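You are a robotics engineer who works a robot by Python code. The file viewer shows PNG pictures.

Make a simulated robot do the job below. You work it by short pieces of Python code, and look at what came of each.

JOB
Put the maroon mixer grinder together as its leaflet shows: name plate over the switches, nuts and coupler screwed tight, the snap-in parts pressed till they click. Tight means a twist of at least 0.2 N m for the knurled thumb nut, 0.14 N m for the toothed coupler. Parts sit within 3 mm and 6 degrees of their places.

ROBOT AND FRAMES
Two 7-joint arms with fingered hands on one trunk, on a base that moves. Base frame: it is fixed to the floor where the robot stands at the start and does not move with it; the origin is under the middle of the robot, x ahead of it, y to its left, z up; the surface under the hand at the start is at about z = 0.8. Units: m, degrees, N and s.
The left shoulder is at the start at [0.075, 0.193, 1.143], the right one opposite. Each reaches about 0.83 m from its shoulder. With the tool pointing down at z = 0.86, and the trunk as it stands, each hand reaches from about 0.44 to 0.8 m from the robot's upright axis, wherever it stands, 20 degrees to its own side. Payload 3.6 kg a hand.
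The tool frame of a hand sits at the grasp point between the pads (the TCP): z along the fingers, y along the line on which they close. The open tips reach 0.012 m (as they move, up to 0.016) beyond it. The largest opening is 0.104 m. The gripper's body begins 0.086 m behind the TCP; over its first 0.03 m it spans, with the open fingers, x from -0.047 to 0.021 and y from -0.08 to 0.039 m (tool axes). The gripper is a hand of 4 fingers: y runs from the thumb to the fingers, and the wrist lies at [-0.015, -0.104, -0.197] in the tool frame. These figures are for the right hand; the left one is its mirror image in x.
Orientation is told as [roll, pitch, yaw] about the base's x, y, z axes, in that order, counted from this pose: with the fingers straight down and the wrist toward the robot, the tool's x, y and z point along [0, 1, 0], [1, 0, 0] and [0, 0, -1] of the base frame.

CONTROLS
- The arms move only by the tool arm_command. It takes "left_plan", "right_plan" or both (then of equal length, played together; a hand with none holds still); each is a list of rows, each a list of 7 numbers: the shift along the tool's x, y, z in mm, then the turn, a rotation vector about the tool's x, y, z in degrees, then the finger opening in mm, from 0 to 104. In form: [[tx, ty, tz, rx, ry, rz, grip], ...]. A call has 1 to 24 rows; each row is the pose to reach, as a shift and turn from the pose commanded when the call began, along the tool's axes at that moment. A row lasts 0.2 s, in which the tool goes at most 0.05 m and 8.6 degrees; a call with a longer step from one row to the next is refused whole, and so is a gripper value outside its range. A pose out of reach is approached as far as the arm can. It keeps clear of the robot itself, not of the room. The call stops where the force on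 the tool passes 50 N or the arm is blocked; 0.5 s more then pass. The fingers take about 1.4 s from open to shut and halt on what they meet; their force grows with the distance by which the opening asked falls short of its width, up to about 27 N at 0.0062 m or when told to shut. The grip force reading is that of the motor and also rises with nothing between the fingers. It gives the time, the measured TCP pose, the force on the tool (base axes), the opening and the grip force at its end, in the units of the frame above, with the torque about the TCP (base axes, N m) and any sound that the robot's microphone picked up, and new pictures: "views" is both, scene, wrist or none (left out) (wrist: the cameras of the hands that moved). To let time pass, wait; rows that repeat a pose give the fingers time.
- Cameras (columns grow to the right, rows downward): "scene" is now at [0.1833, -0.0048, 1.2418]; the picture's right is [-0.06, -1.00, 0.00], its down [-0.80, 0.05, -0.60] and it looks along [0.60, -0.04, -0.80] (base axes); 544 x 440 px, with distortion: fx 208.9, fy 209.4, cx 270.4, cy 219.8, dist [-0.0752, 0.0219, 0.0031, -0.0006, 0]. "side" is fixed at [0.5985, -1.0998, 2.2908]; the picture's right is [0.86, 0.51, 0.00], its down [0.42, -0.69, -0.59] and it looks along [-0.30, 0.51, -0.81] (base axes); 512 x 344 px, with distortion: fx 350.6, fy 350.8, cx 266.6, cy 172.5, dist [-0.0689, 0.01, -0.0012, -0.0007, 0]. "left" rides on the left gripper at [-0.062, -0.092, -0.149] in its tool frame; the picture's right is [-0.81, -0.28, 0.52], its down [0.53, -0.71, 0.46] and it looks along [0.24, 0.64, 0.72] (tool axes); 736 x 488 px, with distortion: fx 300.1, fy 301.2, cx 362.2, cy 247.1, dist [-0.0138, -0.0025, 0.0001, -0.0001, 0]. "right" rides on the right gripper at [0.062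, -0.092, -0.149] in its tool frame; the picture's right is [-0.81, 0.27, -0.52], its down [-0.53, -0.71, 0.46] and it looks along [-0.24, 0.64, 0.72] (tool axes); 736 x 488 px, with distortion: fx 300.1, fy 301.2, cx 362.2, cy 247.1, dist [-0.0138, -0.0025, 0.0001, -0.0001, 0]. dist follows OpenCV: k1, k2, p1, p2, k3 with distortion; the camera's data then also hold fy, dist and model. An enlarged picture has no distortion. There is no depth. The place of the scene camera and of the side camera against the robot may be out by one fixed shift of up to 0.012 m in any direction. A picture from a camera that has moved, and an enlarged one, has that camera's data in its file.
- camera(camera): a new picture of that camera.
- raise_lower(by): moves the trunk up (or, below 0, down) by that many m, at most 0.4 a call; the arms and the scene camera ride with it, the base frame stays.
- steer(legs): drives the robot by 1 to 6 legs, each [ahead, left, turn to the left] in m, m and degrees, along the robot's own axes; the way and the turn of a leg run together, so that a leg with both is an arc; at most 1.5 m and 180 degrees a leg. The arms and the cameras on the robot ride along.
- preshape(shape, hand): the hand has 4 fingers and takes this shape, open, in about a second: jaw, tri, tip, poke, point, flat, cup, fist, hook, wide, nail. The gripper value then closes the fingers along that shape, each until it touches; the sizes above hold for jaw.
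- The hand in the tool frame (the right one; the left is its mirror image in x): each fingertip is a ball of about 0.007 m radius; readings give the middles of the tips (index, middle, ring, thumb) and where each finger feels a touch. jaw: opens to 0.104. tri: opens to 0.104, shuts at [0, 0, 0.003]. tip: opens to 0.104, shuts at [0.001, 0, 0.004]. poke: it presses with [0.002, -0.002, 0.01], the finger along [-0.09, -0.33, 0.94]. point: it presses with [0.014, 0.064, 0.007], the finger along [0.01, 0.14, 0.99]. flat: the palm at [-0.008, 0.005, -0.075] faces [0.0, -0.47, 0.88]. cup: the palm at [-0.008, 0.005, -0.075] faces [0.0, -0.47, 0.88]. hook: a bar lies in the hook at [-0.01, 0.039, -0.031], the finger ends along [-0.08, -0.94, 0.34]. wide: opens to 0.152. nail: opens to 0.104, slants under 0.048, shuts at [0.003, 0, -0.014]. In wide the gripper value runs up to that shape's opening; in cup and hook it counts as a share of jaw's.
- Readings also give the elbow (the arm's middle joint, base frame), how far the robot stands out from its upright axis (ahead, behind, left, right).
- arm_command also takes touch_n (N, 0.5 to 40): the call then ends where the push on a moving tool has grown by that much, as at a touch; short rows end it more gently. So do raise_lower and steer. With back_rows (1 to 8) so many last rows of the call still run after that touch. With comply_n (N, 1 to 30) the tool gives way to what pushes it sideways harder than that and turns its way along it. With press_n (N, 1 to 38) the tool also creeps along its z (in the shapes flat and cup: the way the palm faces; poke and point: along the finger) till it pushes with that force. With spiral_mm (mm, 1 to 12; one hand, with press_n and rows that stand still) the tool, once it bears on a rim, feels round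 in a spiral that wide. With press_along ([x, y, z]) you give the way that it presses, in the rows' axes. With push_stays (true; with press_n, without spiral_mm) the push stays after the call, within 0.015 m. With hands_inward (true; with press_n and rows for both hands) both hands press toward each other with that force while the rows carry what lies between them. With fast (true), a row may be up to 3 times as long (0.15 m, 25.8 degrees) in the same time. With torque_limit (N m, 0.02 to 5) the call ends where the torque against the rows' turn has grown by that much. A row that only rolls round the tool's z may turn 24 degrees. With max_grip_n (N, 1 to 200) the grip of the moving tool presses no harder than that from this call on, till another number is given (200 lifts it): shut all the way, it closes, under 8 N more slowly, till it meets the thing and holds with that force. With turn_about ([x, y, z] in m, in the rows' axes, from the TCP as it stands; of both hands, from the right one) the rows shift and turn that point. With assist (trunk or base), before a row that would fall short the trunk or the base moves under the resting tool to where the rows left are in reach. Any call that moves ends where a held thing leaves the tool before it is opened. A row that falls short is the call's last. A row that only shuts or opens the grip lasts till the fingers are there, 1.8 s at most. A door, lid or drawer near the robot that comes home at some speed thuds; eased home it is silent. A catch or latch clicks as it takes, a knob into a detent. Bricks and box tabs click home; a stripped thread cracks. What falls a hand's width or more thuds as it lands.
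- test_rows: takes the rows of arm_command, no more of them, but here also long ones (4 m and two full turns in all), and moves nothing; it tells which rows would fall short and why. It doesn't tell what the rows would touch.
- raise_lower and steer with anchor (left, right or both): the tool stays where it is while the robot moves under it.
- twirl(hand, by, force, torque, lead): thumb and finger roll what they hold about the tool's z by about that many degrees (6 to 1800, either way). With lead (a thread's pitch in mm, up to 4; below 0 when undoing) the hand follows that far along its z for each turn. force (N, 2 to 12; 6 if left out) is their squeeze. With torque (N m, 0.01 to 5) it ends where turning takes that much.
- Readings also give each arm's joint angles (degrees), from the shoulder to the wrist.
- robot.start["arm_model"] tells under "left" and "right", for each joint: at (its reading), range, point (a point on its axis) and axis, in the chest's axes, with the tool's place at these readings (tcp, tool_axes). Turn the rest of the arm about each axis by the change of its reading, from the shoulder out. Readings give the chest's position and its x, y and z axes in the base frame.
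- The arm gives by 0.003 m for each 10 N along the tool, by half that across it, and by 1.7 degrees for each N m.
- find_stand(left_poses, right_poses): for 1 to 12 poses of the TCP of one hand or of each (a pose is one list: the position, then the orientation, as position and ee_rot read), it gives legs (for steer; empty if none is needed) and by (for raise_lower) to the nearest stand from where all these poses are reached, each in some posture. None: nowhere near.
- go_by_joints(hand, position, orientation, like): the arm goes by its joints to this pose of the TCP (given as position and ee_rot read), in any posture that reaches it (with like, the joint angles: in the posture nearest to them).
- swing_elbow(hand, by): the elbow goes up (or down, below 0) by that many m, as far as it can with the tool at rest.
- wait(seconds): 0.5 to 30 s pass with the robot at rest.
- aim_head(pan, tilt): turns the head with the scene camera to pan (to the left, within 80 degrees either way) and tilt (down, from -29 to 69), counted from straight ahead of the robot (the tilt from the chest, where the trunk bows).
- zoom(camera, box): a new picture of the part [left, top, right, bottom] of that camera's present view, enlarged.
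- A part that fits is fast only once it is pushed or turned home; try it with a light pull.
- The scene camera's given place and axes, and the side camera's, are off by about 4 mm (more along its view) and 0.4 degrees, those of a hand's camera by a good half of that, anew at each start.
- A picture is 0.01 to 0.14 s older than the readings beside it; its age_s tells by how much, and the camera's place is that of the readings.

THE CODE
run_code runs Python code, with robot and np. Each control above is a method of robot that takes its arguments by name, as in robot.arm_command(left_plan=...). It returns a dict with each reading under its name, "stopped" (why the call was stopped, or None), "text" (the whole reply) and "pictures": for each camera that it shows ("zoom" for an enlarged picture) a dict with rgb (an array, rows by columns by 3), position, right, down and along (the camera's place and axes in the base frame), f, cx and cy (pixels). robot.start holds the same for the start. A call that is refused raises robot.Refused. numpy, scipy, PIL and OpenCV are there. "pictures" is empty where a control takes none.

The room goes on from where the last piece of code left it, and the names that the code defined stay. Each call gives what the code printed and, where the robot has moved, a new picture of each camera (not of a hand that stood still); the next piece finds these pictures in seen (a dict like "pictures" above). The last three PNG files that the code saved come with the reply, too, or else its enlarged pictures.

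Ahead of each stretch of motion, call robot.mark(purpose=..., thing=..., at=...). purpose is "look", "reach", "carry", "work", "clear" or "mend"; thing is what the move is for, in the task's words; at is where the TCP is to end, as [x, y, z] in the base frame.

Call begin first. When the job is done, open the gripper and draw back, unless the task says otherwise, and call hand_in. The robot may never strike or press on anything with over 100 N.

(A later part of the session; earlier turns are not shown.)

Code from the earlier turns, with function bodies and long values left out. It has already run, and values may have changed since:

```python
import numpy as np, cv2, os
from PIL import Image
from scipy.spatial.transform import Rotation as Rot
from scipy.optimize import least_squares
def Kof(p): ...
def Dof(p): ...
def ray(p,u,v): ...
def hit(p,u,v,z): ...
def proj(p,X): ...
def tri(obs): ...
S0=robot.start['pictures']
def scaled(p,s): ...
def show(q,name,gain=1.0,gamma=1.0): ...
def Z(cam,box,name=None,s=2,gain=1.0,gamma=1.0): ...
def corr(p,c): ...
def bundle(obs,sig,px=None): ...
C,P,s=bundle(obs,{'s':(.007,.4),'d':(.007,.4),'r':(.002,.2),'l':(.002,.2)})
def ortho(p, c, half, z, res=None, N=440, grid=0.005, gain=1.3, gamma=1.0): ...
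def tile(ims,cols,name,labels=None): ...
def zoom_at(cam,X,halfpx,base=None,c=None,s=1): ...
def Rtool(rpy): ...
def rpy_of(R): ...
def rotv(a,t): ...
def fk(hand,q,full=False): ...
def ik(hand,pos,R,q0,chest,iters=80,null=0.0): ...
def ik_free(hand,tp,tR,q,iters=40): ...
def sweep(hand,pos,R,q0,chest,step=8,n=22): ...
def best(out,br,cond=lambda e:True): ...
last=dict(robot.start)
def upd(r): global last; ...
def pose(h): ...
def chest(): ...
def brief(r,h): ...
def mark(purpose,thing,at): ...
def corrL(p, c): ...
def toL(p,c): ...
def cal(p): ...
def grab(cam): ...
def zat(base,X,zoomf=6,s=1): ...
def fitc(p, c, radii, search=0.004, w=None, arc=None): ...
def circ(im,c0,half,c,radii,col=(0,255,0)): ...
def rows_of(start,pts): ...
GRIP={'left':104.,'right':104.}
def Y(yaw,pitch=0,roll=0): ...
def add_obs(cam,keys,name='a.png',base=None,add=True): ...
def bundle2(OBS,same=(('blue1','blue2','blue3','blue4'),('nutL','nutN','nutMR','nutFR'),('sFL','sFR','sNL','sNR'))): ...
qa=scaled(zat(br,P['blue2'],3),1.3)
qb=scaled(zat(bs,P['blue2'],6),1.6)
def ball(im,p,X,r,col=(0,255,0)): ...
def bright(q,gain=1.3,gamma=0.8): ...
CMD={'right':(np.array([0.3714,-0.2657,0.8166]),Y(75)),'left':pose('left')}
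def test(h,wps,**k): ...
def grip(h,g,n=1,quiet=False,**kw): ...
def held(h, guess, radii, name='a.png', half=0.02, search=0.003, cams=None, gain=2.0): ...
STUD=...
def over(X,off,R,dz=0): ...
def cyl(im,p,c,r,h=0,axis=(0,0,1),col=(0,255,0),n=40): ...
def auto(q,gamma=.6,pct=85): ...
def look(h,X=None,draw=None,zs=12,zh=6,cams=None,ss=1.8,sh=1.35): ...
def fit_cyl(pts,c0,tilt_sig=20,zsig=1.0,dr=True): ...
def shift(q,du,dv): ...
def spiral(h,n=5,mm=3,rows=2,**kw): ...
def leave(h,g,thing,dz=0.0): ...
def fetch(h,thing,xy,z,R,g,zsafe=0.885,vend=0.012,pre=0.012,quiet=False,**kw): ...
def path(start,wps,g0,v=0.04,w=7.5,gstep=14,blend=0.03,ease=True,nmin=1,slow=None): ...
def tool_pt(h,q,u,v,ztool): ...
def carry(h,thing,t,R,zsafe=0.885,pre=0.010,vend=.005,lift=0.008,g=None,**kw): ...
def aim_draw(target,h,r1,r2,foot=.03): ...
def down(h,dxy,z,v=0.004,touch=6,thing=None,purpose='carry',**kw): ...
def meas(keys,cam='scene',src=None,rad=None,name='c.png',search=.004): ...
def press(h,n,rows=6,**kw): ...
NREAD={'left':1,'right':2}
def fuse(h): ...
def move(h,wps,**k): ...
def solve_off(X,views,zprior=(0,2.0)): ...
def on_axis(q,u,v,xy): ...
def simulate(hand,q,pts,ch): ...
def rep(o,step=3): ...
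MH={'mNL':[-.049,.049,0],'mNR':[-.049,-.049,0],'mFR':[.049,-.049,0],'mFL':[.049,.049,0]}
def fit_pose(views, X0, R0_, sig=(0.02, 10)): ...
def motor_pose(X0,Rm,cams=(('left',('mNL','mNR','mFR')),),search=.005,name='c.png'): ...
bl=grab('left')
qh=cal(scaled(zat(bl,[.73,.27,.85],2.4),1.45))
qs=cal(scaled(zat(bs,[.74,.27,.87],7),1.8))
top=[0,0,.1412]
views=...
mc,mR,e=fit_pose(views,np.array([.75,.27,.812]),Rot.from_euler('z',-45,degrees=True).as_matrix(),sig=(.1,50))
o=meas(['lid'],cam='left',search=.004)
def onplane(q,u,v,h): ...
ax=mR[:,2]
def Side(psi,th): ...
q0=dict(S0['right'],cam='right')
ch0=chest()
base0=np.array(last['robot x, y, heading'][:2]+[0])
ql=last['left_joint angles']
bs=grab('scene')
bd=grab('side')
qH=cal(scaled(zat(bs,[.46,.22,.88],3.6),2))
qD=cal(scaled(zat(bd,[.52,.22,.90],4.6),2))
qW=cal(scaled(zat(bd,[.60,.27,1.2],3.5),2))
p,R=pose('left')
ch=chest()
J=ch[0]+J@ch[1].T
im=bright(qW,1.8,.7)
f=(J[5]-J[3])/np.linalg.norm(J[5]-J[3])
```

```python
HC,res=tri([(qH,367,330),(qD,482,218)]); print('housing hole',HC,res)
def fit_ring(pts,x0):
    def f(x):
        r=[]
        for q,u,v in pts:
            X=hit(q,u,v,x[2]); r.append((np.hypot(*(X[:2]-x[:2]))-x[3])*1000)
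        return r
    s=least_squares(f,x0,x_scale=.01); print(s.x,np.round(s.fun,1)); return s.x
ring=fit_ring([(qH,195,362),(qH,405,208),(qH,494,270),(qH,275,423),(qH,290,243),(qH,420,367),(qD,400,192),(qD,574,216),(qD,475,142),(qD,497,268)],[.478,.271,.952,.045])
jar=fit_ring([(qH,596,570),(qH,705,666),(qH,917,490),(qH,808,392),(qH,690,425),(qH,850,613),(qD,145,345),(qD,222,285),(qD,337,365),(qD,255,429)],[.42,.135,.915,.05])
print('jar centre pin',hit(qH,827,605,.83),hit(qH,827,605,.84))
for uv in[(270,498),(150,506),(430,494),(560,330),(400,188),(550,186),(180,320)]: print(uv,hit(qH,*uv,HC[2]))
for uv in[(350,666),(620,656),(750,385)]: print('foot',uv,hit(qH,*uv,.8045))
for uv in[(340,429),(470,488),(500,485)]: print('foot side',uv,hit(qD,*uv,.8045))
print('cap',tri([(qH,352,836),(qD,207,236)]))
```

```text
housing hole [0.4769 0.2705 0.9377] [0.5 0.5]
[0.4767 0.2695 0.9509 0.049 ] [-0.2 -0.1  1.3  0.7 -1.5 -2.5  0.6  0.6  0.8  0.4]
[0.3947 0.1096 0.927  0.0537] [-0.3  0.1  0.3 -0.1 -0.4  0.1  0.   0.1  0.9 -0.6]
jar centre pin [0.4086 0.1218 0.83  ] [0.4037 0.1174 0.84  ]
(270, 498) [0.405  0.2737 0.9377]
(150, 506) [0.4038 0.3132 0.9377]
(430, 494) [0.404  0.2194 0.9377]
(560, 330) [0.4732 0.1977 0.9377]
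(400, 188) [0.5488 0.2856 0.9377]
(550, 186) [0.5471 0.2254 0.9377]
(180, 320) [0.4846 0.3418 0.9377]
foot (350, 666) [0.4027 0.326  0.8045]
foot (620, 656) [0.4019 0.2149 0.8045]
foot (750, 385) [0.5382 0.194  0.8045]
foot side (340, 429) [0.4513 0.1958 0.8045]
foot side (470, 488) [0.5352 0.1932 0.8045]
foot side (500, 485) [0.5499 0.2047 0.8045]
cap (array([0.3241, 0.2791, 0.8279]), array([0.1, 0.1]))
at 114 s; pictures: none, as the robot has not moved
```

```python
def d_box(X,lo,hi,rr=0):
    lo=np.array(lo)+rr; hi=np.array(hi)-rr; return np.linalg.norm(np.maximum(0,np.maximum(lo-X,X-hi)))-rr
def d_cyl(X,c,r,z0,z1): return np.hypot(max(0,np.hypot(*(X[:2]-c))-r),max(0,z0-X[2],X[2]-z1))
def d_leaf(X):
    a=np.array([.61,.805]); b=np.array([.757,1.068]); pxz=X[[0,2]]; t=np.clip((pxz-a)@(b-a)/((b-a)@(b-a)),0,1)
    return np.hypot(np.linalg.norm(pxz-a-t*(b-a)),max(0,X[1]-.176,-.247-X[1]))
OBST={'wall':lambda X:.366-X[1],'back':lambda X:.866-X[0],'leaf':d_leaf,
 'housing':lambda X:min(d_box(X,[.403,.196,.7],[.549,.343,.938],.005),d_cyl(X,np.array([.4767,.27]),.049,.9,.951)),
 'jar':lambda X:d_cyl(X,np.array([.3947,.1096]),.054,.8,.927),'table':lambda X:d_box(X,[.263,-.5,.76],[.863,.357,.8055])}
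def spheres(h,p,R,J,g=70):
    m=1 if h=='right' else -1; f=(J[5]-J[3])/np.linalg.norm(J[5]-J[3]); a=g/2000+.007
    S=[('wrist',J[5],.043),('fore',J[5]-.09*f,.056),('fore',J[5]-.14*f,.056),('fore',J[5]-.22*f,.042),('elbow',J[3],.06),('upper',(J[1]+2*J[3])/3,.05)]
    T_=[('flange',(-.015,-.075,-.15),.04),('cam',(.065,-.101,-.159),.018),('palm',(-.03,-.03,-.11),.02),('palm',(.002,-.03,-.11),.02),('mcp',(-.035,.025,-.072),.013),('mcp',(.008,.025,-.072),.013),
        ('pip',(-.012,max(a+.012,.035),-.035),.009),('pip',(.009,max(a+.012,.035),-.035),.009),('ringf',(-.033,.035,-.04),.01),('thenar',(0,-.02-a*.65,-.052),.017),('tip',(0,-a,.003),.007),('tip',(-.009,a,.004),.007),('tip',(.009,a,.004),.007)]
    return S+[(n,p+R@np.array([m*c[0],c[1],c[2]]),r) for n,c,r in T_]
def clearance(h,pts,q0,ch,load=None,step=2,skip=(),show_=True):
    o=simulate(h,q0,pts,ch); best_={}
    for i,((p,R,g),(q,e,m,J)) in enumerate(zip(pts,o)):
        S=spheres(h,p,R,J,g if g>0 else 40)
        if load is not None: S+=[('load',p+R@np.array(c),r) for c,r in load]
        row=[]
        for k,fn in OBST.items():
            if k in skip: continue
            dmin,n=min((fn(X)-r,n) for n,X,r in S if not(k=='table' and n in('load','tip'))); row.append((dmin,k,n))
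            if k not in best_ or dmin<best_[k][0]: best_[k]=(dmin,n,i)
        Xc=[(ch[1].T@(X-ch[0]),r) for n,X,r in S if n in('wrist','fore','elbow','flange','cam')]
        tr=min(np.hypot(c[0]/1.0,c[1]*.8)-.125-r for c,r in Xc)
        if 'trunk' not in best_ or tr<best_['trunk'][0]: best_['trunk']=(tr,'',i)
        if show_ and(i%step==0 or i==len(pts)-1): d_,k,n=min(row); print(i,np.round(p,3),np.round(q).astype(int),f'e{e*1000:.0f} m{m:.0f} elb',np.round(J[3],2),f'{k}/{n} {d_*1000:.0f}')
    print('  min:',', '.join(f'{k}/{v[1]}@{v[2]} {v[0]*1000:.0f}' for k,v in best_.items()),'| margin',round(min(x[2] for x in o)),'err',round(max(x[1] for x in o)*1000,1))
    return o
TH=40; BETA=4
Rrel=Side(BETA,TH); prel=np.array([0,0,.0255])-Rrel@np.array([0,0,.0035])   # tool in the motor's frame; tips' centres 25.5 mm over the plate
def tool_for(c,Rm): return c+Rm@prel,Rm@Rrel
def Rz(a): return Rot.from_euler('z',a,degrees=True).as_matrix()
LOAD=[(Rrel.T@(np.array([sx*.062,sy*.062,-.004])-prel),0) for sx in(-1,0,1) for sy in(-1,0,1)]
pg,Rg=tool_for(mc,mR); print(pg,rpy_of(Rg))
for stand in([.07,-.13],[.09,-.15]):
    d=np.array(stand+[0])-base0; ch=(ch0[0]+d,ch0[1]); s=(CMD['left'][0]+d,CMD['left'][1]); print('stand',stand)
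    pts=path(s,[(pg-Rg[:,2]*.11+[0,0,.10],Rg,76),(pg-Rg[:,2]*.05,Rg,76),(pg,Rg,76)],0)
    o=clearance('left',pts,last['left_joint angles'],ch,step=3)
    W=[tool_for(np.array(c),Rz(a))+(55,) for c,a in(([.752,.272,.84],-41),([.745,.272,.985],-29),([.60,.262,.985],-29),([.54,.05,.985],-35),([.50,-.05,.96],-40),([.50,-.05,.885],-40))]
    o=clearance('left',path((pg,Rg),W,55),o[-1][0],ch,LOAD,step=3)
```

```text
[0.7504 0.2687 0.8416] [-39.6894   5.2332  52.939 ]
stand [0.07, -0.13]
0 [0.749 0.247 1.084] [ 83  28 -12  55  28 -80   0] e0 m35 elb [0.38 0.21 1.17] leaf/tip 57
3 [0.732 0.271 1.064] [ 72  31  -3  65  28 -78  17] e0 m37 elb [0.35 0.22 1.13] wall/mcp 24
6 [0.714 0.296 1.044] [ 61  31   7  73  27 -76  34] e0 m39 elb [0.32 0.23 1.09] wall/mcp -9
9 [0.703 0.313 1.013] [ 53  28  15  77  24 -71  47] e0 m44 elb [0.29 0.22 1.05] wall/mcp -26
12 [0.722 0.296 0.907] [ 51  23  14  62  23 -53  43] e0 m46 elb [0.29 0.19 1.04] wall/mcp -9
15 [0.75  0.269 0.842] [ 58  19  11  41  22 -37  39] e0 m39 elb [0.32 0.17 1.05] housing/fore 5
  min: wall/mcp@9 -26, back/pip@0 72, leaf/tip@0 57, housing/fore@15 5, jar/fore@15 68, table/ringf@15 33, trunk/@12 179 | margin 35 err 0.1
0 [0.75  0.272 0.863] [ 54  19  11  50  19 -38  42] e0 m42 elb [0.31 0.17 1.04] wall/load 8
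3 [0.745 0.273 0.978] [ 54  16  13  74   2 -60  58] e0 m39 elb [0.31 0.16 1.04] wall/load 9
6 [0.662 0.267 1.013] [ 42  16  17 101   2 -76  61] e0 m39 elb [0.26 0.16 1.  ] wall/load 15
9 [0.584 0.213 1.013] [ 29  11  17 123   1 -85  62] e0 m21 elb [0.2  0.13 0.97] housing/load 33
12 [0.552 0.101 1.013] [ 23   1   2 134 -13 -89  66] e0 m10 elb [0.17 0.07 0.95] housing/load 45
15 [ 0.515 -0.008  0.998] [ 15  -6 -17 138 -29 -87  71] e0 m6 elb [0.13 0.02 0.95] jar/load 67
18 [ 0.498 -0.049  0.927] [  5  -4 -23 130 -35 -73  82] e0 m14 elb [0.07 0.03 0.95] jar/mcp 53
19 [ 0.498 -0.049  0.913] [  4  -4 -23 128 -35 -70  83] e0 m16 elb [0.07 0.03 0.95] jar/mcp 48
  min: wall/load@1 7, back/load@0 27, leaf/load@5 18, housing/fore@0 10, jar/mcp@19 48, table/ringf@0 56, trunk/@19 -38 | margin 6 err 0.1
stand [0.09, -0.15]
0 [0.768 0.228 1.084] [ 82  28 -12  55  28 -80   0] e0 m35 elb [0.4  0.19 1.17] leaf/tip 44
3 [0.744 0.259 1.064] [ 70  32  -2  66  29 -79  17] e0 m36 elb [0.36 0.21 1.12] wall/mcp 37
6 [0.72  0.29  1.044] [ 59  33   9  75  29 -77  33] e0 m38 elb [0.33 0.22 1.08] wall/mcp -3
9 [0.703 0.313 1.012] [ 50  29  18  79  27 -72  45] e0 m43 elb [0.3  0.21 1.05] wall/mcp -26
12 [0.722 0.296 0.907] [ 48  24  17  65  25 -55  41] e0 m47 elb [0.3  0.18 1.03] wall/mcp -9
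15 [0.75  0.269 0.842] [ 54  20  14  46  24 -40  36] e0 m43 elb [0.33 0.16 1.04] housing/fore 1
  min: wall/mcp@9 -26, back/pip@0 54, leaf/tip@0 44, housing/fore@15 1, jar/elbow@14 57, table/ringf@15 33, trunk/@12 175 | margin 35 err 0.1
0 [0.75  0.272 0.863] [ 51  20  14  54  22 -41  39] e0 m43 elb [0.31 0.16 1.03] housing/fore 7
3 [0.745 0.273 0.978] [ 51  18  16  78   5 -62  56] e0 m41 elb [0.32 0.15 1.03] wall/load 9
6 [0.662 0.267 1.013] [ 39  17  21 104   5 -77  58] e0 m38 elb [0.27 0.15 1.  ] wall/load 15
9 [0.584 0.213 1.013] [ 26  12  22 125   5 -85  60] e0 m19 elb [0.2  0.12 0.96] housing/load 33
12 [0.552 0.101 1.013] [ 20   2   7 138  -9 -89  64] e0 m6 elb [0.18 0.06 0.95] housing/load 45
15 [ 0.515 -0.008  0.998] [ 11  -6 -13 143 -27 -87  68] e0 m1 elb [0.12 0.01 0.95] jar/load 67
18 [ 0.498 -0.049  0.927] [  0  -4 -20 134 -33 -70  79] e0 m10 elb [0.07 0.01 0.96] jar/mcp 53
19 [ 0.498 -0.049  0.913] [ -1  -4 -20 132 -33 -68  80] e0 m12 elb [0.06 0.01 0.96] jar/mcp 48
  min: wall/load@1 7, back/load@0 27, leaf/load@5 18, housing/fore@0 7, jar/elbow@5 39, table/ringf@0 56, trunk/@17 -49 | margin 1 err 0.1
at 114 s; pictures: none, as the robot has not moved
```

```python
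p_=np.array([0.3744,-0.2663,0.8346]); R_=Rtool([0,-0.1,75.1])
for n,a,b in[('black joint',(665,455),(612,262)),('thenar',(745,300),(602,228))]:
    X,res=tri([(cal(qa),*a),(cal(qb),*b)]); print(n,R_.T@(X-p_),res)
imA=bright(qa,1.5,.8); imB=bright(qb,1.4,.8)
for c,r_ in(((0,-.0364,-.0164),.009),((0,-.046,-.042),.013),((0,-.049,-.058),.016),((.009,.031,-.0104),.008),((.009,.039,-.034),.009),((.008,.025,-.072),.013),((-.012,.025,-.072),.013),((-.033,.02,-.072),.013)):
    ball(imA,cal(qa),p_+R_@np.array(c),r_); ball(imB,cal(qb),p_+R_@np.array(c),r_)
Image.fromarray(imA).save('a.png'); Image.fromarray(imB).save('b.png')
```

```text
black joint [-0.     -0.0417 -0.0487] [0.2 0.2]
thenar [ 0.0059 -0.0341 -0.07  ] [1.6 1.6]
at 114 s; pictures: a.png, b.png
```

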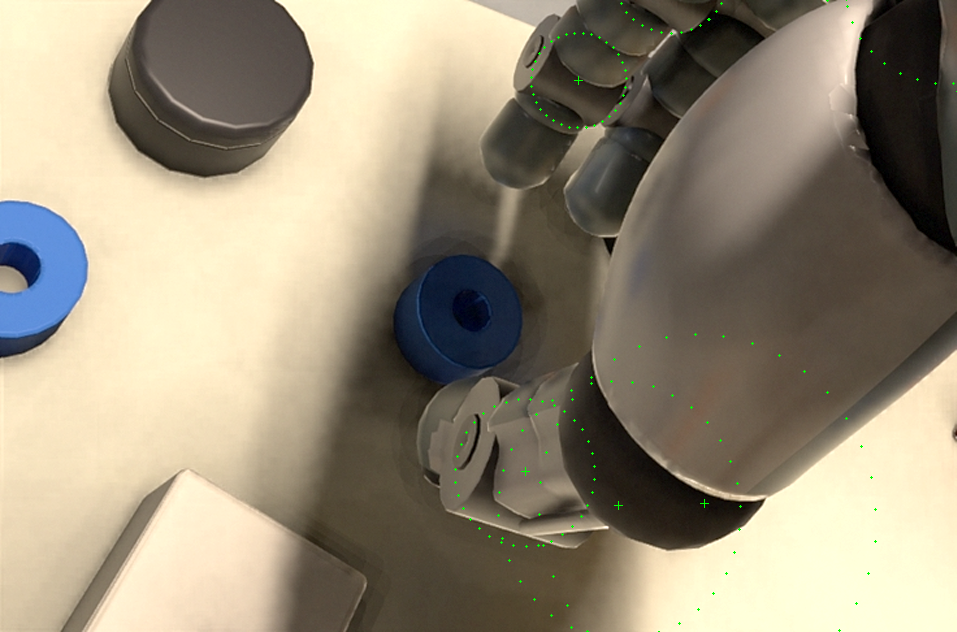

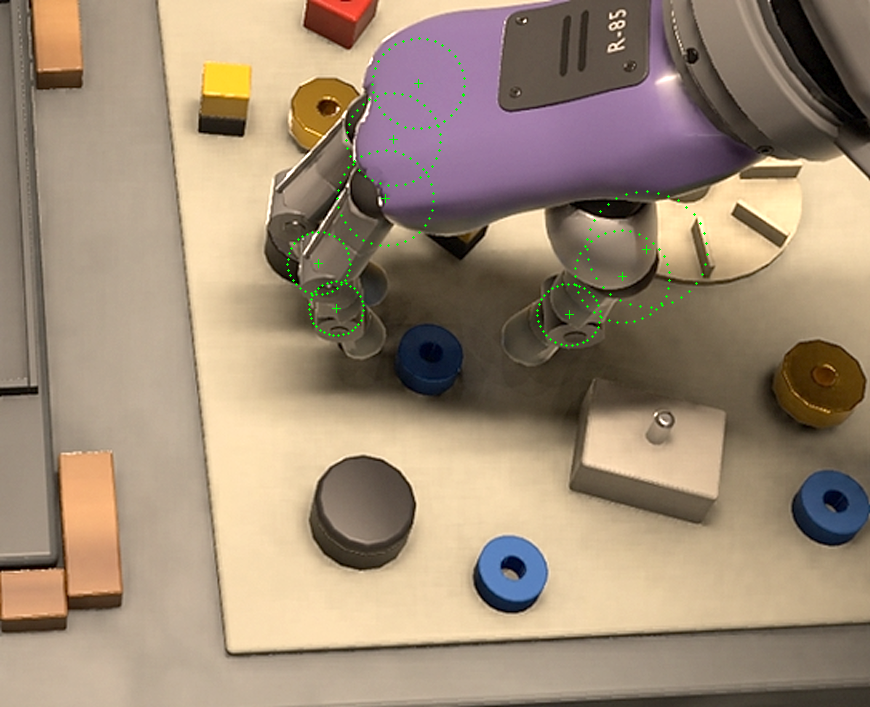

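```python
def spheres(h,p,R,J,g=70):
    m=1 if h=='right' else -1; f=(J[5]-J[3])/np.linalg.norm(J[5]-J[3]); a=g/2000+.007
    S=[('wrist',J[5],.043),('fore',J[5]-.09*f,.056),('fore',J[5]-.14*f,.056),('fore',J[5]-.22*f,.042),('elbow',J[3],.058),('upper',(J[1]+2*J[3])/3,.045)]
    T_=[('flange',(-.015,-.075,-.15),.04),('cam',(.065,-.101,-.159),.018),('palm',(-.03,-.03,-.11),.02),('palm',(.002,-.03,-.11),.02),('mcp',(-.033,.02,-.072),.013),('mcp',(.008,.025,-.072),.013),
        ('pip',(-.012,.024+a*.62,-.034),.009),('pip',(.009,.024+a*.62,-.034),.009),('ringf',(-.03,.028,-.04),.01),('thenar',(0,-.036-a*.22,-.049),.013),('tip',(0,-a,.003),.007),('tip',(-.009,a,.004),.007),('tip',(.009,a,.004),.007)]
    return S+[(n,p+R@np.array([m*c[0],c[1],c[2]]),r) for n,c,r in T_]
def swing(h,q,ch,by):
    p,R,J,ax=fk(h,q,True); P0=ch[0]+ch[1]@p; R0_=ch[1]@R; z0=(ch[0]+ch[1]@J[3])[2]; q=np.array(q,float)
    for it in range(200):
        p,R,J,ax=fk(h,q,True); z=(ch[0]+ch[1]@J[3])[2]
        if abs(z-z0)>=abs(by): break
        Jm=np.vstack([np.cross(ax,p-J).T,ax.T]); nv=np.linalg.svd(Jm)[2][-1]
        z2=(ch[0]+ch[1]@fk(h,q+nv,True)[2][3])[2]
        q=ik(h,P0,R0_,q+nv*np.sign((z2-z)*by)*1.5,ch,10)[0]
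    return q
TH=40; BETA=7
Rrel=Side(BETA,TH); prel=np.array([0,0,.0235])-Rrel@np.array([0,0,.0035])
LOAD=[(Rrel.T@(np.array([sx*.062,sy*.062,-.004])-prel),0) for sx in(-1,0,1) for sy in(-1,0,1)]
pg,Rg=tool_for(mc,mR); back=-mR@Rz(BETA)[:,0]; up=mR[:,2]
SC=np.mean(list(STUD.values()),0); print(pg,SC)
def chest_at(x,y,hd):
    Rr=Rz(hd); return np.array([x,y,0])+Rr@(ch0[0]-base0),Rr@ch0[1]
W1=[(pg+up*.14+back*.004,Rg,96),(pg+up*.02+back*.008,Rg,96),(pg,Rg,70)]
W2=[tool_for(np.array(c),Rz(a))+(55,) for c,a in(([.752,.272,.84],-41),([.745,.272,.985],-27),([.605,.258,.985],-27),([.56,.09,.98],-20),([.49,-.055,.92],-5),([*SC[:2],.875],0),([*SC[:2],.832],0))]
for stand in([.07,-.13,0],[.11,-.19,0],[.06,-.15,-25],[.03,-.12,-35]):
    ch=chest_at(*stand); p,R=fk('left',last['left_joint angles']); s=(ch[0]+ch[1]@p,ch[1]@R); print('stand',stand,'start',s[0])
    for sw in(0,.05):
        o=simulate('left',last['left_joint angles'],path(s,W1[:1],0),ch); q=swing('left',o[-1][0],ch,sw) if sw else o[-1][0]
        o=clearance('left',path(W1[0][:2],W1[1:],96),q,ch,show_=False)
        o=clearance('left',path((pg,Rg),W2,55),o[-1][0],ch,LOAD,show_=False); print('     end',np.round(o[-1][0]),np.round(o[-1][3][3],2))
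```

```text
[0.7502 0.2685 0.8396] [ 0.4439 -0.0645  0.8467]
stand [0.07, -0.13, 0] start [0.7525 0.2402 1.0877]
  min: wall/pip@0 11, back/tip@0 67, leaf/tip@0 54, housing/fore@6 3, jar/fore@6 63, table/ringf@6 33, trunk/@3 183 | margin 40 err 0.1
  min: wall/load@1 7, back/load@0 27, leaf/load@6 17, housing/fore@0 8, jar/load@15 29, table/ringf@20 54, trunk/@19 -89 | margin 4 err 0.1
     end [  4. -17. -35. 104. -74. -92. 132.] [ 0.07 -0.04  0.97]
  min: wall/pip@0 11, back/tip@0 67, leaf/tip@0 54, housing/fore@6 11, jar/fore@6 87, table/ringf@6 33, trunk/@6 203 | margin 40 err 0.1
  min: wall/elbow@8 -12, back/load@0 27, leaf/load@6 17, housing/fore@0 20, jar/load@15 29, table/ringf@20 54, trunk/@20 -10 | margin 0 err 0.1
     end [  16.   -4.  -48.  104.  -59. -110.  140.] [0.12 0.02 0.95]
stand [0.11, -0.19, 0] start [0.7925 0.1802 1.0877]
  min: wall/pip@0 11, back/tip@0 67, leaf/tip@0 54, housing/fore@6 -0, jar/fore@6 53, table/ringf@6 33, trunk/@3 182 | margin 45 err 0.1
  min: wall/load@1 7, back/load@0 27, leaf/load@6 17, housing/fore@0 6, jar/load@15 29, table/ringf@20 54, trunk/@18 -110 | margin 5 err 0.1
     end [ -8. -14. -29. 117. -74. -84. 128.] [ 0.05 -0.08  0.98]
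  min: wall/pip@0 11, back/tip@0 67, leaf/tip@0 54, housing/fore@6 9, jar/fore@6 76, table/ringf@6 33, trunk/@6 201 | margin 45 err 0.1
  min: wall/load@1 7, back/load@0 27, leaf/load@6 17, housing/fore@0 18, jar/load@15 29, table/ringf@20 54, trunk/@20 1 | margin 0 err 0.1
     end [   8.    6.  -46.  117.  -58. -109.  139.] [0.12 0.02 0.95]
stand [0.06, -0.15, -25] start [ 0.835  -0.103   1.0877]
  min: wall/pip@0 11, back/tip@0 67, leaf/tip@0 54, housing/fore@6 -8, jar/elbow@6 33, table/ringf@6 33, trunk/@3 159 | margin 51 err 0.1
  min: wall/load@1 7, back/load@0 27, leaf/load@6 17, housing/fore@0 -0, jar/elbow@5 19, table/ringf@20 54, trunk/@19 -121 | margin 0 err 0.1
     end [ -5. -21. -10. 120. -75. -87. 131.] [ 0.06 -0.06  0.98]
  min: wall/pip@0 11, back/tip@0 67, leaf/tip@0 54, housing/fore@6 2, jar/fore@6 69, table/ringf@6 33, trunk/@4 174 | margin 57 err 0.1
  min: wall/load@1 7, back/load@0 27, leaf/load@6 17, housing/fore@0 11, jar/load@15 29, table/ringf@20 54, trunk/@20 -28 | margin 0 err 0.1
     end [   2.   -0.  -24.  120.  -61. -109.  140.] [0.12 0.02 0.95]
stand [0.03, -0.12, -35] start [ 0.8014 -0.2083  1.0877]
  min: wall/pip@0 11, back/tip@0 67, leaf/tip@0 54, housing/fore@6 -8, jar/elbow@6 33, table/ringf@6 33, trunk/@3 153 | margin 51 err 0.1
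  min: wall/load@1 7, back/load@0 27, leaf/load@6 17, housing/fore@0 -0, jar/elbow@5 17, table/ringf@20 54, trunk/@19 -103 | margin 0 err 0.1
     end [  1. -22.  -2. 119. -74. -90. 132.] [ 0.06 -0.05  0.98]
  min: wall/pip@0 11, back/tip@0 67, leaf/tip@0 54, housing/fore@6 3, jar/fore@6 71, table/ringf@6 33, trunk/@4 166 | margin 57 err 0.1
  min: wall/load@1 7, back/load@0 27, leaf/load@6 17, housing/fore@0 11, jar/load@15 29, table/ringf@20 54, trunk/@20 -33 | margin 0 err 0.1
     end [   3.   -3.  -14.  119.  -62. -109.  140.] [0.12 0.02 0.95]
at 114 s; pictures: none, as the robot has not moved
```

```python
def rel(Rr,h): return Rr,np.array([0,0,h])-Rr@np.array([0,0,.0035])
def tool_for(c,Rm,RP): return np.array(c)+Rm@RP[1],Rm@RP[0]
def load_of(RP): return [(RP[0].T@(np.array([sx*.062,sy*.062,-.004])-RP[1]),0) for sx in(-1,0,1) for sy in(-1,0,1)]
RP1=rel(Y(37+41),.0835); RP2=rel(Side(-25+100,35),.033)
c1=np.array([.76,.263,.8087]); YAW1=-100
p1,R1=tool_for(mc,mR,RP1); print(p1,rpy_of(R1))
p2,R2=tool_for(c1,Rz(YAW1),RP2); print(p2,rpy_of(R2))
for stand in([.08,-.11,0],[.07,-.09,0],[.09,-.13,0]):
    ch=chest_at(*stand); p,R=fk('left',last['left_joint angles']); s=(ch[0]+ch[1]@p,ch[1]@R); print('stand',stand)
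    o=clearance('left',path(s,[(p1+mR[:,2]*.09,R1,40),(p1,R1,36)],0),last['left_joint angles'],ch,show_=False)
    W=[tool_for(c,Rm,RP1)+(0,) for c,Rm in((mc+[0.003,0,.014],Rz(-41)),([.757,.265,.822],Rz(-70)),(c1+[0,0,.004],Rz(YAW1)))]
    o=clearance('left',path((p1,R1),W,0),o[-1][0],ch,load_of(RP1),show_=False); print('    ',np.round(o[-1][0]))
    pe,Re=W[-1][:2]
    o=clearance('left',path((pe,Re),[(pe+[0,0,.075],Re,50),(p2+[0,0,.135],R2,76),(p2,R2,72)],36),o[-1][0],ch,show_=False); print('    ',np.round(o[-1][0]),o[-1][3][3])
    W=[tool_for(c,Rz(a),RP2)+(55,) for c,a in((c1+[0,0,.02],-100),([.755,.268,.985],-100),([.61,.258,.985],-105),([.55,.11,.98],-135),([.47,-.05,.94],-170),([*SC[:2],.875],-180),([*SC[:2],.832],-180))]
    o=clearance('left',path((p2,R2),W,55),o[-1][0],ch,load_of(RP2),show_=(stand[0]==.08)); print('     end',np.round(o[-1][0]),np.round(o[-1][3][3],2))
```

```text
[0.7557 0.2714 0.9002] [-1.1478  5.1155 36.8735]
[0.7582 0.2638 0.8446] [-35.   0.  65.]
stand [0.08, -0.11, 0]
  min: wall/mcp@5 34, back/pip@4 56, leaf/cam@8 11, housing/fore@8 114, jar/elbow@8 146, table/pip@8 116, trunk/@8 208 | margin 31 err 0.1
  min: wall/load@1 13, back/load@1 24, leaf/cam@0 20, housing/fore@3 98, jar/elbow@1 120, table/pip@10 119, trunk/@1 205 | margin 3 err 11.9
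     [ 89.  22. -16.   5.  54. -52. -58.]
  min: wall/wrist@5 1, back/pip@2 52, leaf/cam@19 23, housing/fore@19 38, jar/fore@19 106, table/ringf@19 45, trunk/@19 200 | margin 0 err 80.2
     [ 79.  15. -43.   2.  20. -19.  86.] [0.4025 0.1462 1.1307]
0 [0.758 0.264 0.87 ] [ 82  15 -41   2  22 -22  81] e50 m0 elb [0.41 0.15 1.14] wall/load 31
2 [0.756 0.266 0.941] [ 90  16 -38   2  26 -32  71] e75 m0 elb [0.42 0.16 1.19] wall/load 29
4 [0.748 0.268 1.011] [ 99  17 -36   2  27 -43  66] e95 m0 elb [0.43 0.16 1.23] wall/load 27
6 [0.682 0.264 1.021] [100  21 -31   2  32 -50  52] e151 m0 elb [0.42 0.18 1.25] leaf/load 23
8 [0.611 0.251 1.021] [101  26 -25   2  37 -57  37] e208 m0 elb [0.41 0.21 1.25] wall/wrist -24
10 [0.579 0.187 1.018] [ 98  27 -15   2  46 -63  13] e236 m0 elb [0.41 0.22 1.24] wall/wrist -32
12 [0.551 0.117 1.015] [ 95  24  -8   2  51 -69  -2] e254 m0 elb [0.41 0.21 1.22] wall/wrist -2
14 [0.52  0.052 1.001] [ 90  19  -2   2  54 -73 -16] e264 m0 elb [0.41 0.18 1.2 ] jar/load 34
16 [ 0.487 -0.013  0.985] [ 86  11   1   2  55 -75 -27] e265 m0 elb [0.42 0.15 1.17] leaf/wrist 27
18 [ 0.458 -0.055  0.944] [ 78   7   5   2  57 -75 -41] e249 m0 elb [0.41 0.12 1.13] leaf/wrist 7
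20 [ 0.444 -0.063  0.881] [ 68   6  11   2  60 -70 -55] e219 m0 elb [0.38 0.12 1.08] housing/fore 0
21 [ 0.444 -0.063  0.868] [ 66   6  12   2  60 -69 -57] e212 m0 elb [0.37 0.12 1.07] jar/fore -3
  min: wall/wrist@9 -36, back/load@0 34, leaf/wrist@18 7, housing/fore@21 -1, jar/fore@21 -3, table/wrist@21 20, trunk/@18 164 | margin 0 err 265.3
     end [ 66.   6.  12.   2.  60. -69. -57.] [0.37 0.12 1.07]
stand [0.07, -0.09, 0]
  min: wall/mcp@4 32, back/pip@5 57, leaf/cam@8 11, housing/fore@8 119, jar/elbow@8 158, table/pip@8 116, trunk/@8 206 | margin 26 err 0.1
  min: wall/load@1 13, back/load@1 24, leaf/cam@0 20, housing/fore@3 101, jar/elbow@1 127, table/pip@10 119, trunk/@1 204 | margin 2 err 13.8
     [ 89.  20. -18.   4.  55. -51. -56.]
  min: wall/wrist@4 3, back/pip@2 52, leaf/cam@19 23, housing/fore@19 38, jar/fore@19 104, table/ringf@19 45, trunk/@19 197 | margin 0 err 76.4
     [ 80.  13. -49.   2.  19. -20.  93.] [0.395  0.1524 1.1302]
  min: wall/wrist@9 -16, back/load@0 34, leaf/wrist@18 12, housing/fore@21 8, jar/fore@21 2, table/wrist@21 30, trunk/@18 169 | margin 0 err 261.6
     end [ 67.   3.   8.   2.  61. -66. -54.] [0.37 0.12 1.08]
stand [0.09, -0.13, 0]
  min: wall/mcp@5 34, back/pip@2 54, leaf/cam@8 11, housing/fore@8 111, jar/elbow@8 138, table/pip@8 116, trunk/@8 210 | margin 35 err 0.1
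  min: wall/load@1 13, back/load@1 24, leaf/cam@0 20, housing/fore@3 97, jar/elbow@1 114, table/pip@10 119, trunk/@1 206 | margin 11 err 11.3
     [ 82.  26. -15.  18.  54. -57. -53.]
  min: wall/wrist@5 -1, back/pip@2 52, leaf/cam@19 23, housing/fore@19 38, jar/fore@19 107, table/ringf@19 45, trunk/@19 203 | margin 0 err 83.0
     [ 78.  17. -39.   2.  23. -18.  79.] [0.4093 0.1398 1.1309]
  min: wall/wrist@9 -54, back/load@0 34, leaf/wrist@18 4, housing/fore@20 -9, jar/fore@21 -7, table/wrist@21 11, trunk/@18 160 | margin 0 err 268.4
     end [ 65.   9.  15.   2.  60. -72. -60.] [0.38 0.12 1.07]
at 114 s; pictures: none, as the robot has not moved
```

```python
for stand,c1,YAW1,psi in(([.11,-.10,0],np.array([.746,.264,.8087]),-97,-23),([.10,-.08,0],np.array([.746,.264,.8087]),-95,-23)):
    RP2=rel(Side(psi-YAW1,35),.033); p2,R2=tool_for(c1,Rz(YAW1),RP2)
    ch=chest_at(*stand); p,R=fk('left',last['left_joint angles']); s=(ch[0]+ch[1]@p,ch[1]@R); print('stand',stand,s[0])
    o=clearance('left',path(s,[(p1+mR[:,2]*.09,R1,40),(p1,R1,36)],0),last['left_joint angles'],ch,show_=False)
    W=[tool_for(c,Rm,RP1)+(0,) for c,Rm in((mc+[0.003,0,.014],Rz(-41)),([.754,.265,.822],Rz(-70)),(c1+[0,0,.004],Rz(YAW1)))]
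    o=clearance('left',path((p1,R1),W,0),o[-1][0],ch,load_of(RP1),show_=False); print('    ',np.round(o[-1][0]))
    pe,Re=W[-1][:2]
    o=clearance('left',path((pe,Re),[(pe+[0,0,.075],Re,50),(p2+[0,0,.135],R2,76),(p2,R2,72)],36),o[-1][0],ch,show_=False); print('    ',np.round(o[-1][0]),o[-1][3][3])
    W=[tool_for(c,Rz(a),RP2)+(55,) for c,a in((c1+[0,0,.02],YAW1),([.745,.268,.985],YAW1),([.61,.258,.985],-100),([.55,.11,.98],-135),([.47,-.05,.94],-170),([*SC[:2],.875],-180),([*SC[:2],.832],-180))]
    o=clearance('left',path((p2,R2),W,55),o[-1][0],ch,load_of(RP2),show_=(stand[0]==.11)); print('     end',np.round(o[-1][0]),np.round(o[-1][3][3],2))
```

```text
stand [0.11, -0.1, 0] [0.7925 0.2702 1.0877]
  min: wall/mcp@5 33, back/pip@0 37, leaf/cam@8 11, housing/elbow@8 89, jar/elbow@8 108, table/pip@8 116, trunk/@8 202 | margin 32 err 0.0
  min: wall/wrist@9 11, back/load@1 25, leaf/cam@0 21, housing/elbow@1 80, jar/elbow@1 97, table/pip@9 119, trunk/@1 198 | margin 41 err 0.0
     [ 64.  32. -16.  51.  52. -63. -32.]
  min: wall/wrist@0 11, back/pip@2 66, leaf/cam@19 32, housing/fore@19 -6, jar/fore@19 30, table/ringf@19 45, trunk/@19 143 | margin 38 err 0.0
     [ 42.  15.   2.  71.  -9. -51.  79.] [0.3014 0.1764 0.9964]
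0 [0.744 0.265 0.87 ] [ 42  16   3  76  -8 -56  78] e0 m39 elb [0.3  0.18 1.  ] housing/fore 10
2 [0.744 0.267 0.943] [ 45  17   3  86  -5 -68  74] e0 m40 elb [0.31 0.19 1.01] wall/load 31
4 [0.736 0.268 1.013] [ 49  19   4  94  -3 -80  71] e0 m35 elb [0.33 0.2  1.02] wall/load 30
6 [0.666 0.263 1.021] [ 38  21   9 112   2 -88  70] e0 m27 elb [0.28 0.21 1.  ] leaf/load 19
8 [0.603 0.242 1.02 ] [ 27  21  13 126   7 -91  67] e0 m18 elb [0.23 0.21 0.98] housing/load 36
10 [0.578 0.183 1.018] [ 22  21  12 133  17 -90  61] e0 m11 elb [0.2  0.21 0.98] housing/load 39
12 [0.553 0.122 1.016] [ 19  22   9 137  26 -89  55] e0 m7 elb [0.19 0.21 0.97] housing/load 38
14 [0.522 0.056 1.002] [ 16  21   3 140  31 -86  49] e0 m4 elb [0.17 0.21 0.97] jar/load 35
16 [ 0.489 -0.01   0.985] [ 15  21  -6 141  34 -83  43] e0 m3 elb [0.17 0.2  0.97] jar/load 35
18 [ 0.458 -0.055  0.946] [ 11  21 -13 137  37 -75  33] e0 m7 elb [0.15 0.2  0.97] jar/load 56
20 [ 0.444 -0.063  0.881] [  7  23 -16 127  41 -64  22] e0 m17 elb [0.12 0.21 0.97] jar/palm 26
21 [ 0.444 -0.063  0.868] [  6  23 -16 125  41 -62  20] e0 m19 elb [0.12 0.21 0.97] jar/flange 15
  min: wall/load@4 30, back/load@0 51, leaf/load@6 19, housing/fore@0 10, jar/flange@21 15, table/ringf@21 68, trunk/@21 73 | margin 3 err 0.0
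     end [  6.  23. -16. 125.  41. -62.  20.] [0.12 0.21 0.97]
stand [0.1, -0.08, 0] [0.7825 0.2902 1.0877]
  min: wall/mcp@0 29, back/pip@0 46, leaf/cam@8 11, housing/elbow@8 92, jar/elbow@8 114, table/pip@8 116, trunk/@8 201 | margin 32 err 0.0
  min: wall/load@1 13, back/load@1 25, leaf/cam@0 20, housing/elbow@1 82, jar/elbow@1 103, table/pip@9 119, trunk/@1 197 | margin 42 err 0.0
     [ 65.  30. -17.  51.  48. -62. -27.]
  min: wall/fore@2 12, back/pip@2 66, leaf/cam@18 32, housing/fore@18 -6, jar/fore@18 33, table/ringf@18 45, trunk/@18 144 | margin 36 err 0.0
     [ 43.  13.   0.  70. -12. -52.  82.] [0.3    0.1871 0.9987]
  min: wall/load@4 32, back/load@0 53, leaf/load@6 20, housing/fore@0 9, jar/flange@21 15, table/ringf@21 68, trunk/@21 74 | margin 5 err 0.0
     end [ 10.  21. -20. 123.  40. -62.  21.] [0.13 0.22 0.97]
at 114 s; pictures: none, as the robot has not moved
```

```python
c1=np.array([.746,.264,.8087]); YAW1=-97
for stand,th,psi,sw in(([.095,-.11,0],31,-25,.03),([.095,-.11,0],31,-25,.055),([.095,-.13,0],31,-25,.055),([.085,-.11,0],33,-25,.04)):
    RP2=rel(Side(psi-YAW1,th),.034); p2,R2=tool_for(c1,Rz(YAW1),RP2)
    ch=chest_at(*stand); p,R=fk('left',last['left_joint angles']); s=(ch[0]+ch[1]@p,ch[1]@R); print('stand',stand,th,sw)
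    o=simulate('left',last['left_joint angles'],path(s,[(p1+mR[:,2]*.09,R1,40),(p1,R1,36)],0),ch)
    W=[tool_for(c,Rm,RP1)+(0,) for c,Rm in((mc+[0.003,0,.014],Rz(-41)),([.754,.265,.822],Rz(-70)),(c1+[0,0,.004],Rz(YAW1)))]
    o=clearance('left',path((p1,R1),W,0),o[-1][0],ch,load_of(RP1),show_=False); print('    ',np.round(o[-1][0]))
    pe,Re=W[-1][:2]
    o=clearance('left',path((pe,Re),[(pe+[0,0,.075],Re,50),(p2+[0,0,.125],R2,76)],36),o[-1][0],ch,show_=False)
    q=swing('left',o[-1][0],ch,sw)
    o=clearance('left',path((p2+[0,0,.125],R2),[(p2,R2,72)],76),q,ch,show_=False); print('    ',np.round(o[-1][0]),o[-1][3][3])
    W=[tool_for(c,Rz(a),RP2)+(55,) for c,a in((c1+[0,0,.02],YAW1),([.745,.268,.985],YAW1),([.61,.258,.985],-100),([.56,.11,.975],-135),([.48,-.05,.92],-170),([*SC[:2],.875],-180),([*SC[:2],.833],-180))]
    o=clearance('left',path((p2,R2),W,55),o[-1][0],ch,load_of(RP2),show_=False); print('     end',np.round(o[-1][0]),np.round(o[-1][3][3],2))
```

```text
stand [0.095, -0.11, 0] 31 0.03
  min: wall/wrist@9 11, back/load@1 25, leaf/cam@0 21, housing/fore@3 91, jar/elbow@1 106, table/pip@9 119, trunk/@1 202 | margin 38 err 0.1
     [ 70.  29. -15.  40.  51. -61. -38.]
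  min: wall/wrist@0 11, back/pip@2 66, leaf/tip@15 45, housing/elbow@15 66, jar/elbow@15 60, table/pip@0 140, trunk/@15 176 | margin 41 err 0.1
  min: wall/pip@0 34, back/tip@0 87, leaf/cam@4 26, housing/fore@4 10, jar/fore@4 64, table/ringf@4 49, trunk/@4 182 | margin 46 err 0.0
     [ 50.  28. -21.  64.   3. -52.  91.] [0.3086 0.2241 1.0369]
  min: wall/elbow@11 -13, back/load@0 51, leaf/load@6 21, housing/fore@0 29, jar/load@15 21, table/ringf@21 73, trunk/@20 142 | margin 9 err 0.0
     end [ 22.  43. -37. 124.  39. -50.  40.] [0.18 0.28 1.02]
stand [0.095, -0.11, 0] 31 0.055
  min: wall/wrist@9 11, back/load@1 25, leaf/cam@0 21, housing/fore@3 91, jar/elbow@1 106, table/pip@9 119, trunk/@1 202 | margin 38 err 0.1
     [ 70.  29. -15.  40.  51. -61. -38.]
  min: wall/wrist@0 11, back/pip@2 66, leaf/tip@15 45, housing/elbow@15 66, jar/elbow@15 60, table/pip@0 140, trunk/@15 176 | margin 41 err 0.1
  min: wall/elbow@0 33, back/tip@0 87, leaf/cam@4 26, housing/fore@4 15, jar/fore@4 77, table/ringf@4 49, trunk/@4 193 | margin 47 err 0.0
     [ 53.  34. -34.  64.   8. -52. 100.] [0.3124 0.2461 1.0553]
  min: wall/elbow@10 -55, back/load@0 51, leaf/load@6 21, housing/load@9 34, jar/load@15 21, table/ringf@21 73, trunk/@18 153 | margin 9 err 0.0
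     end [ 31.  50. -50. 124.  36. -44.  51.] [0.21 0.31 1.05]
stand [0.095, -0.13, 0] 31 0.055
  min: wall/wrist@9 11, back/load@1 25, leaf/cam@0 21, housing/fore@3 94, jar/elbow@1 109, table/pip@9 119, trunk/@1 205 | margin 30 err 0.1
     [ 74.  29. -14.  32.  52. -60. -44.]
  min: wall/wrist@0 11, back/pip@2 66, leaf/tip@15 45, housing/elbow@15 71, jar/elbow@15 60, table/pip@0 140, trunk/@15 180 | margin 35 err 0.1
  min: wall/pip@0 34, back/tip@0 87, leaf/cam@4 26, housing/fore@4 17, jar/fore@4 75, table/ringf@4 49, trunk/@4 195 | margin 50 err 0.0
     [ 53.  35. -32.  62.  10. -49.  97.] [0.312  0.231  1.0589]
  min: wall/elbow@11 -44, back/load@0 51, leaf/load@6 21, housing/load@9 34, jar/load@15 21, table/ringf@21 73, trunk/@18 159 | margin 10 err 0.1
     end [ 29.  53. -47. 124.  40. -41.  48.] [0.2  0.3  1.06]
stand [0.085, -0.11, 0] 33 0.04
  min: wall/wrist@9 11, back/load@1 25, leaf/cam@0 21, housing/fore@3 95, jar/elbow@1 114, table/pip@9 119, trunk/@1 204 | margin 30 err 0.1
     [ 75.  27. -15.  32.  51. -59. -42.]
  min: wall/wrist@0 11, back/pip@2 66, leaf/tip@15 45, housing/elbow@15 72, jar/elbow@15 61, table/pip@0 140, trunk/@15 176 | margin 35 err 0.1
  min: wall/pip@0 33, back/tip@0 87, leaf/cam@4 31, housing/fore@4 9, jar/fore@4 67, table/ringf@4 47, trunk/@4 188 | margin 49 err 0.0
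     [ 52.  30. -26.  61.   4. -49.  96.] [0.3052 0.2296 1.0457]
  min: wall/elbow@11 -33, back/load@0 51, leaf/load@6 21, housing/fore@0 28, jar/flange@21 21, table/ringf@21 72, trunk/@20 156 | margin 12 err 0.0
     end [ 27.  46. -43. 122.  42. -45.  43.] [0.19 0.3  1.04]
at 114 s; pictures: none, as the robot has not moved
```

```python
mark('mend','motor',p1+mR[:,2]*.06)
r=upd(robot.steer(legs=[[0.084,-0.026,0]])); print(r['robot x, y, heading'],r['stopped'],r['left_position'],r['right_position'])
for h in CMD: CMD[h]=pose(h); NREAD[h]=1
GRIP['left']=0
W=[(p1+mR[:,2]*.10,R1,42),(p1+mR[:,2]*.062,R1,40)]
clearance('left',path(CMD['left'],W+[(p1,R1,36)],0),last['left_joint angles'],chest(),show_=False)
r=move('left',W,slow=[1,.45])
mc2,mR2=motor_pose(mc,mR,cams=(('left',('mNL','mNR','mFR','mFL')),('scene',('mNL','mNR'))))
qs,qh=look('left',mc+[0,0,.08],None,zs=5,zh=1.6,ss=1.4,sh=1.2)
```

```text
[0.0924, -0.1268, 0.1] None [0.7734, 0.243, 1.0903] [0.5287, -0.296, 0.9485]
  min: wall/mcp@5 33, back/pip@2 53, leaf/cam@8 11, housing/fore@8 110, jar/elbow@8 135, table/pip@8 116, trunk/@8 209 | margin 35 err 0.1
t=118.0 stop=None pos=[0.7595, 0.2751, 0.9616] rot=[-1.2, 4.8, 36.8] F=[-0.4, -0.5, 0.2] T=[-0.01, 0.0, 0.01] w=0.0392 g=0.0
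   q=[76.2, 24.1, -14.4, 44.9, 10.5, -73.2, 30.3] elbow=[0.3959, 0.1874, 1.1328]
   > left joints allow a turn about the tool's z of: [40.0, -20.0]
   meas-cmd [ 0.2 -0.6 -0.3]
motor [0.7502 0.2641 0.8147] rpy [ -6.34   0.53 -40.21] err 3.97 | in tool [ -0.1  -1.7 147.6]
at 118 s; pictures: scene, right, left, side, c.png, a.png, b.png
```

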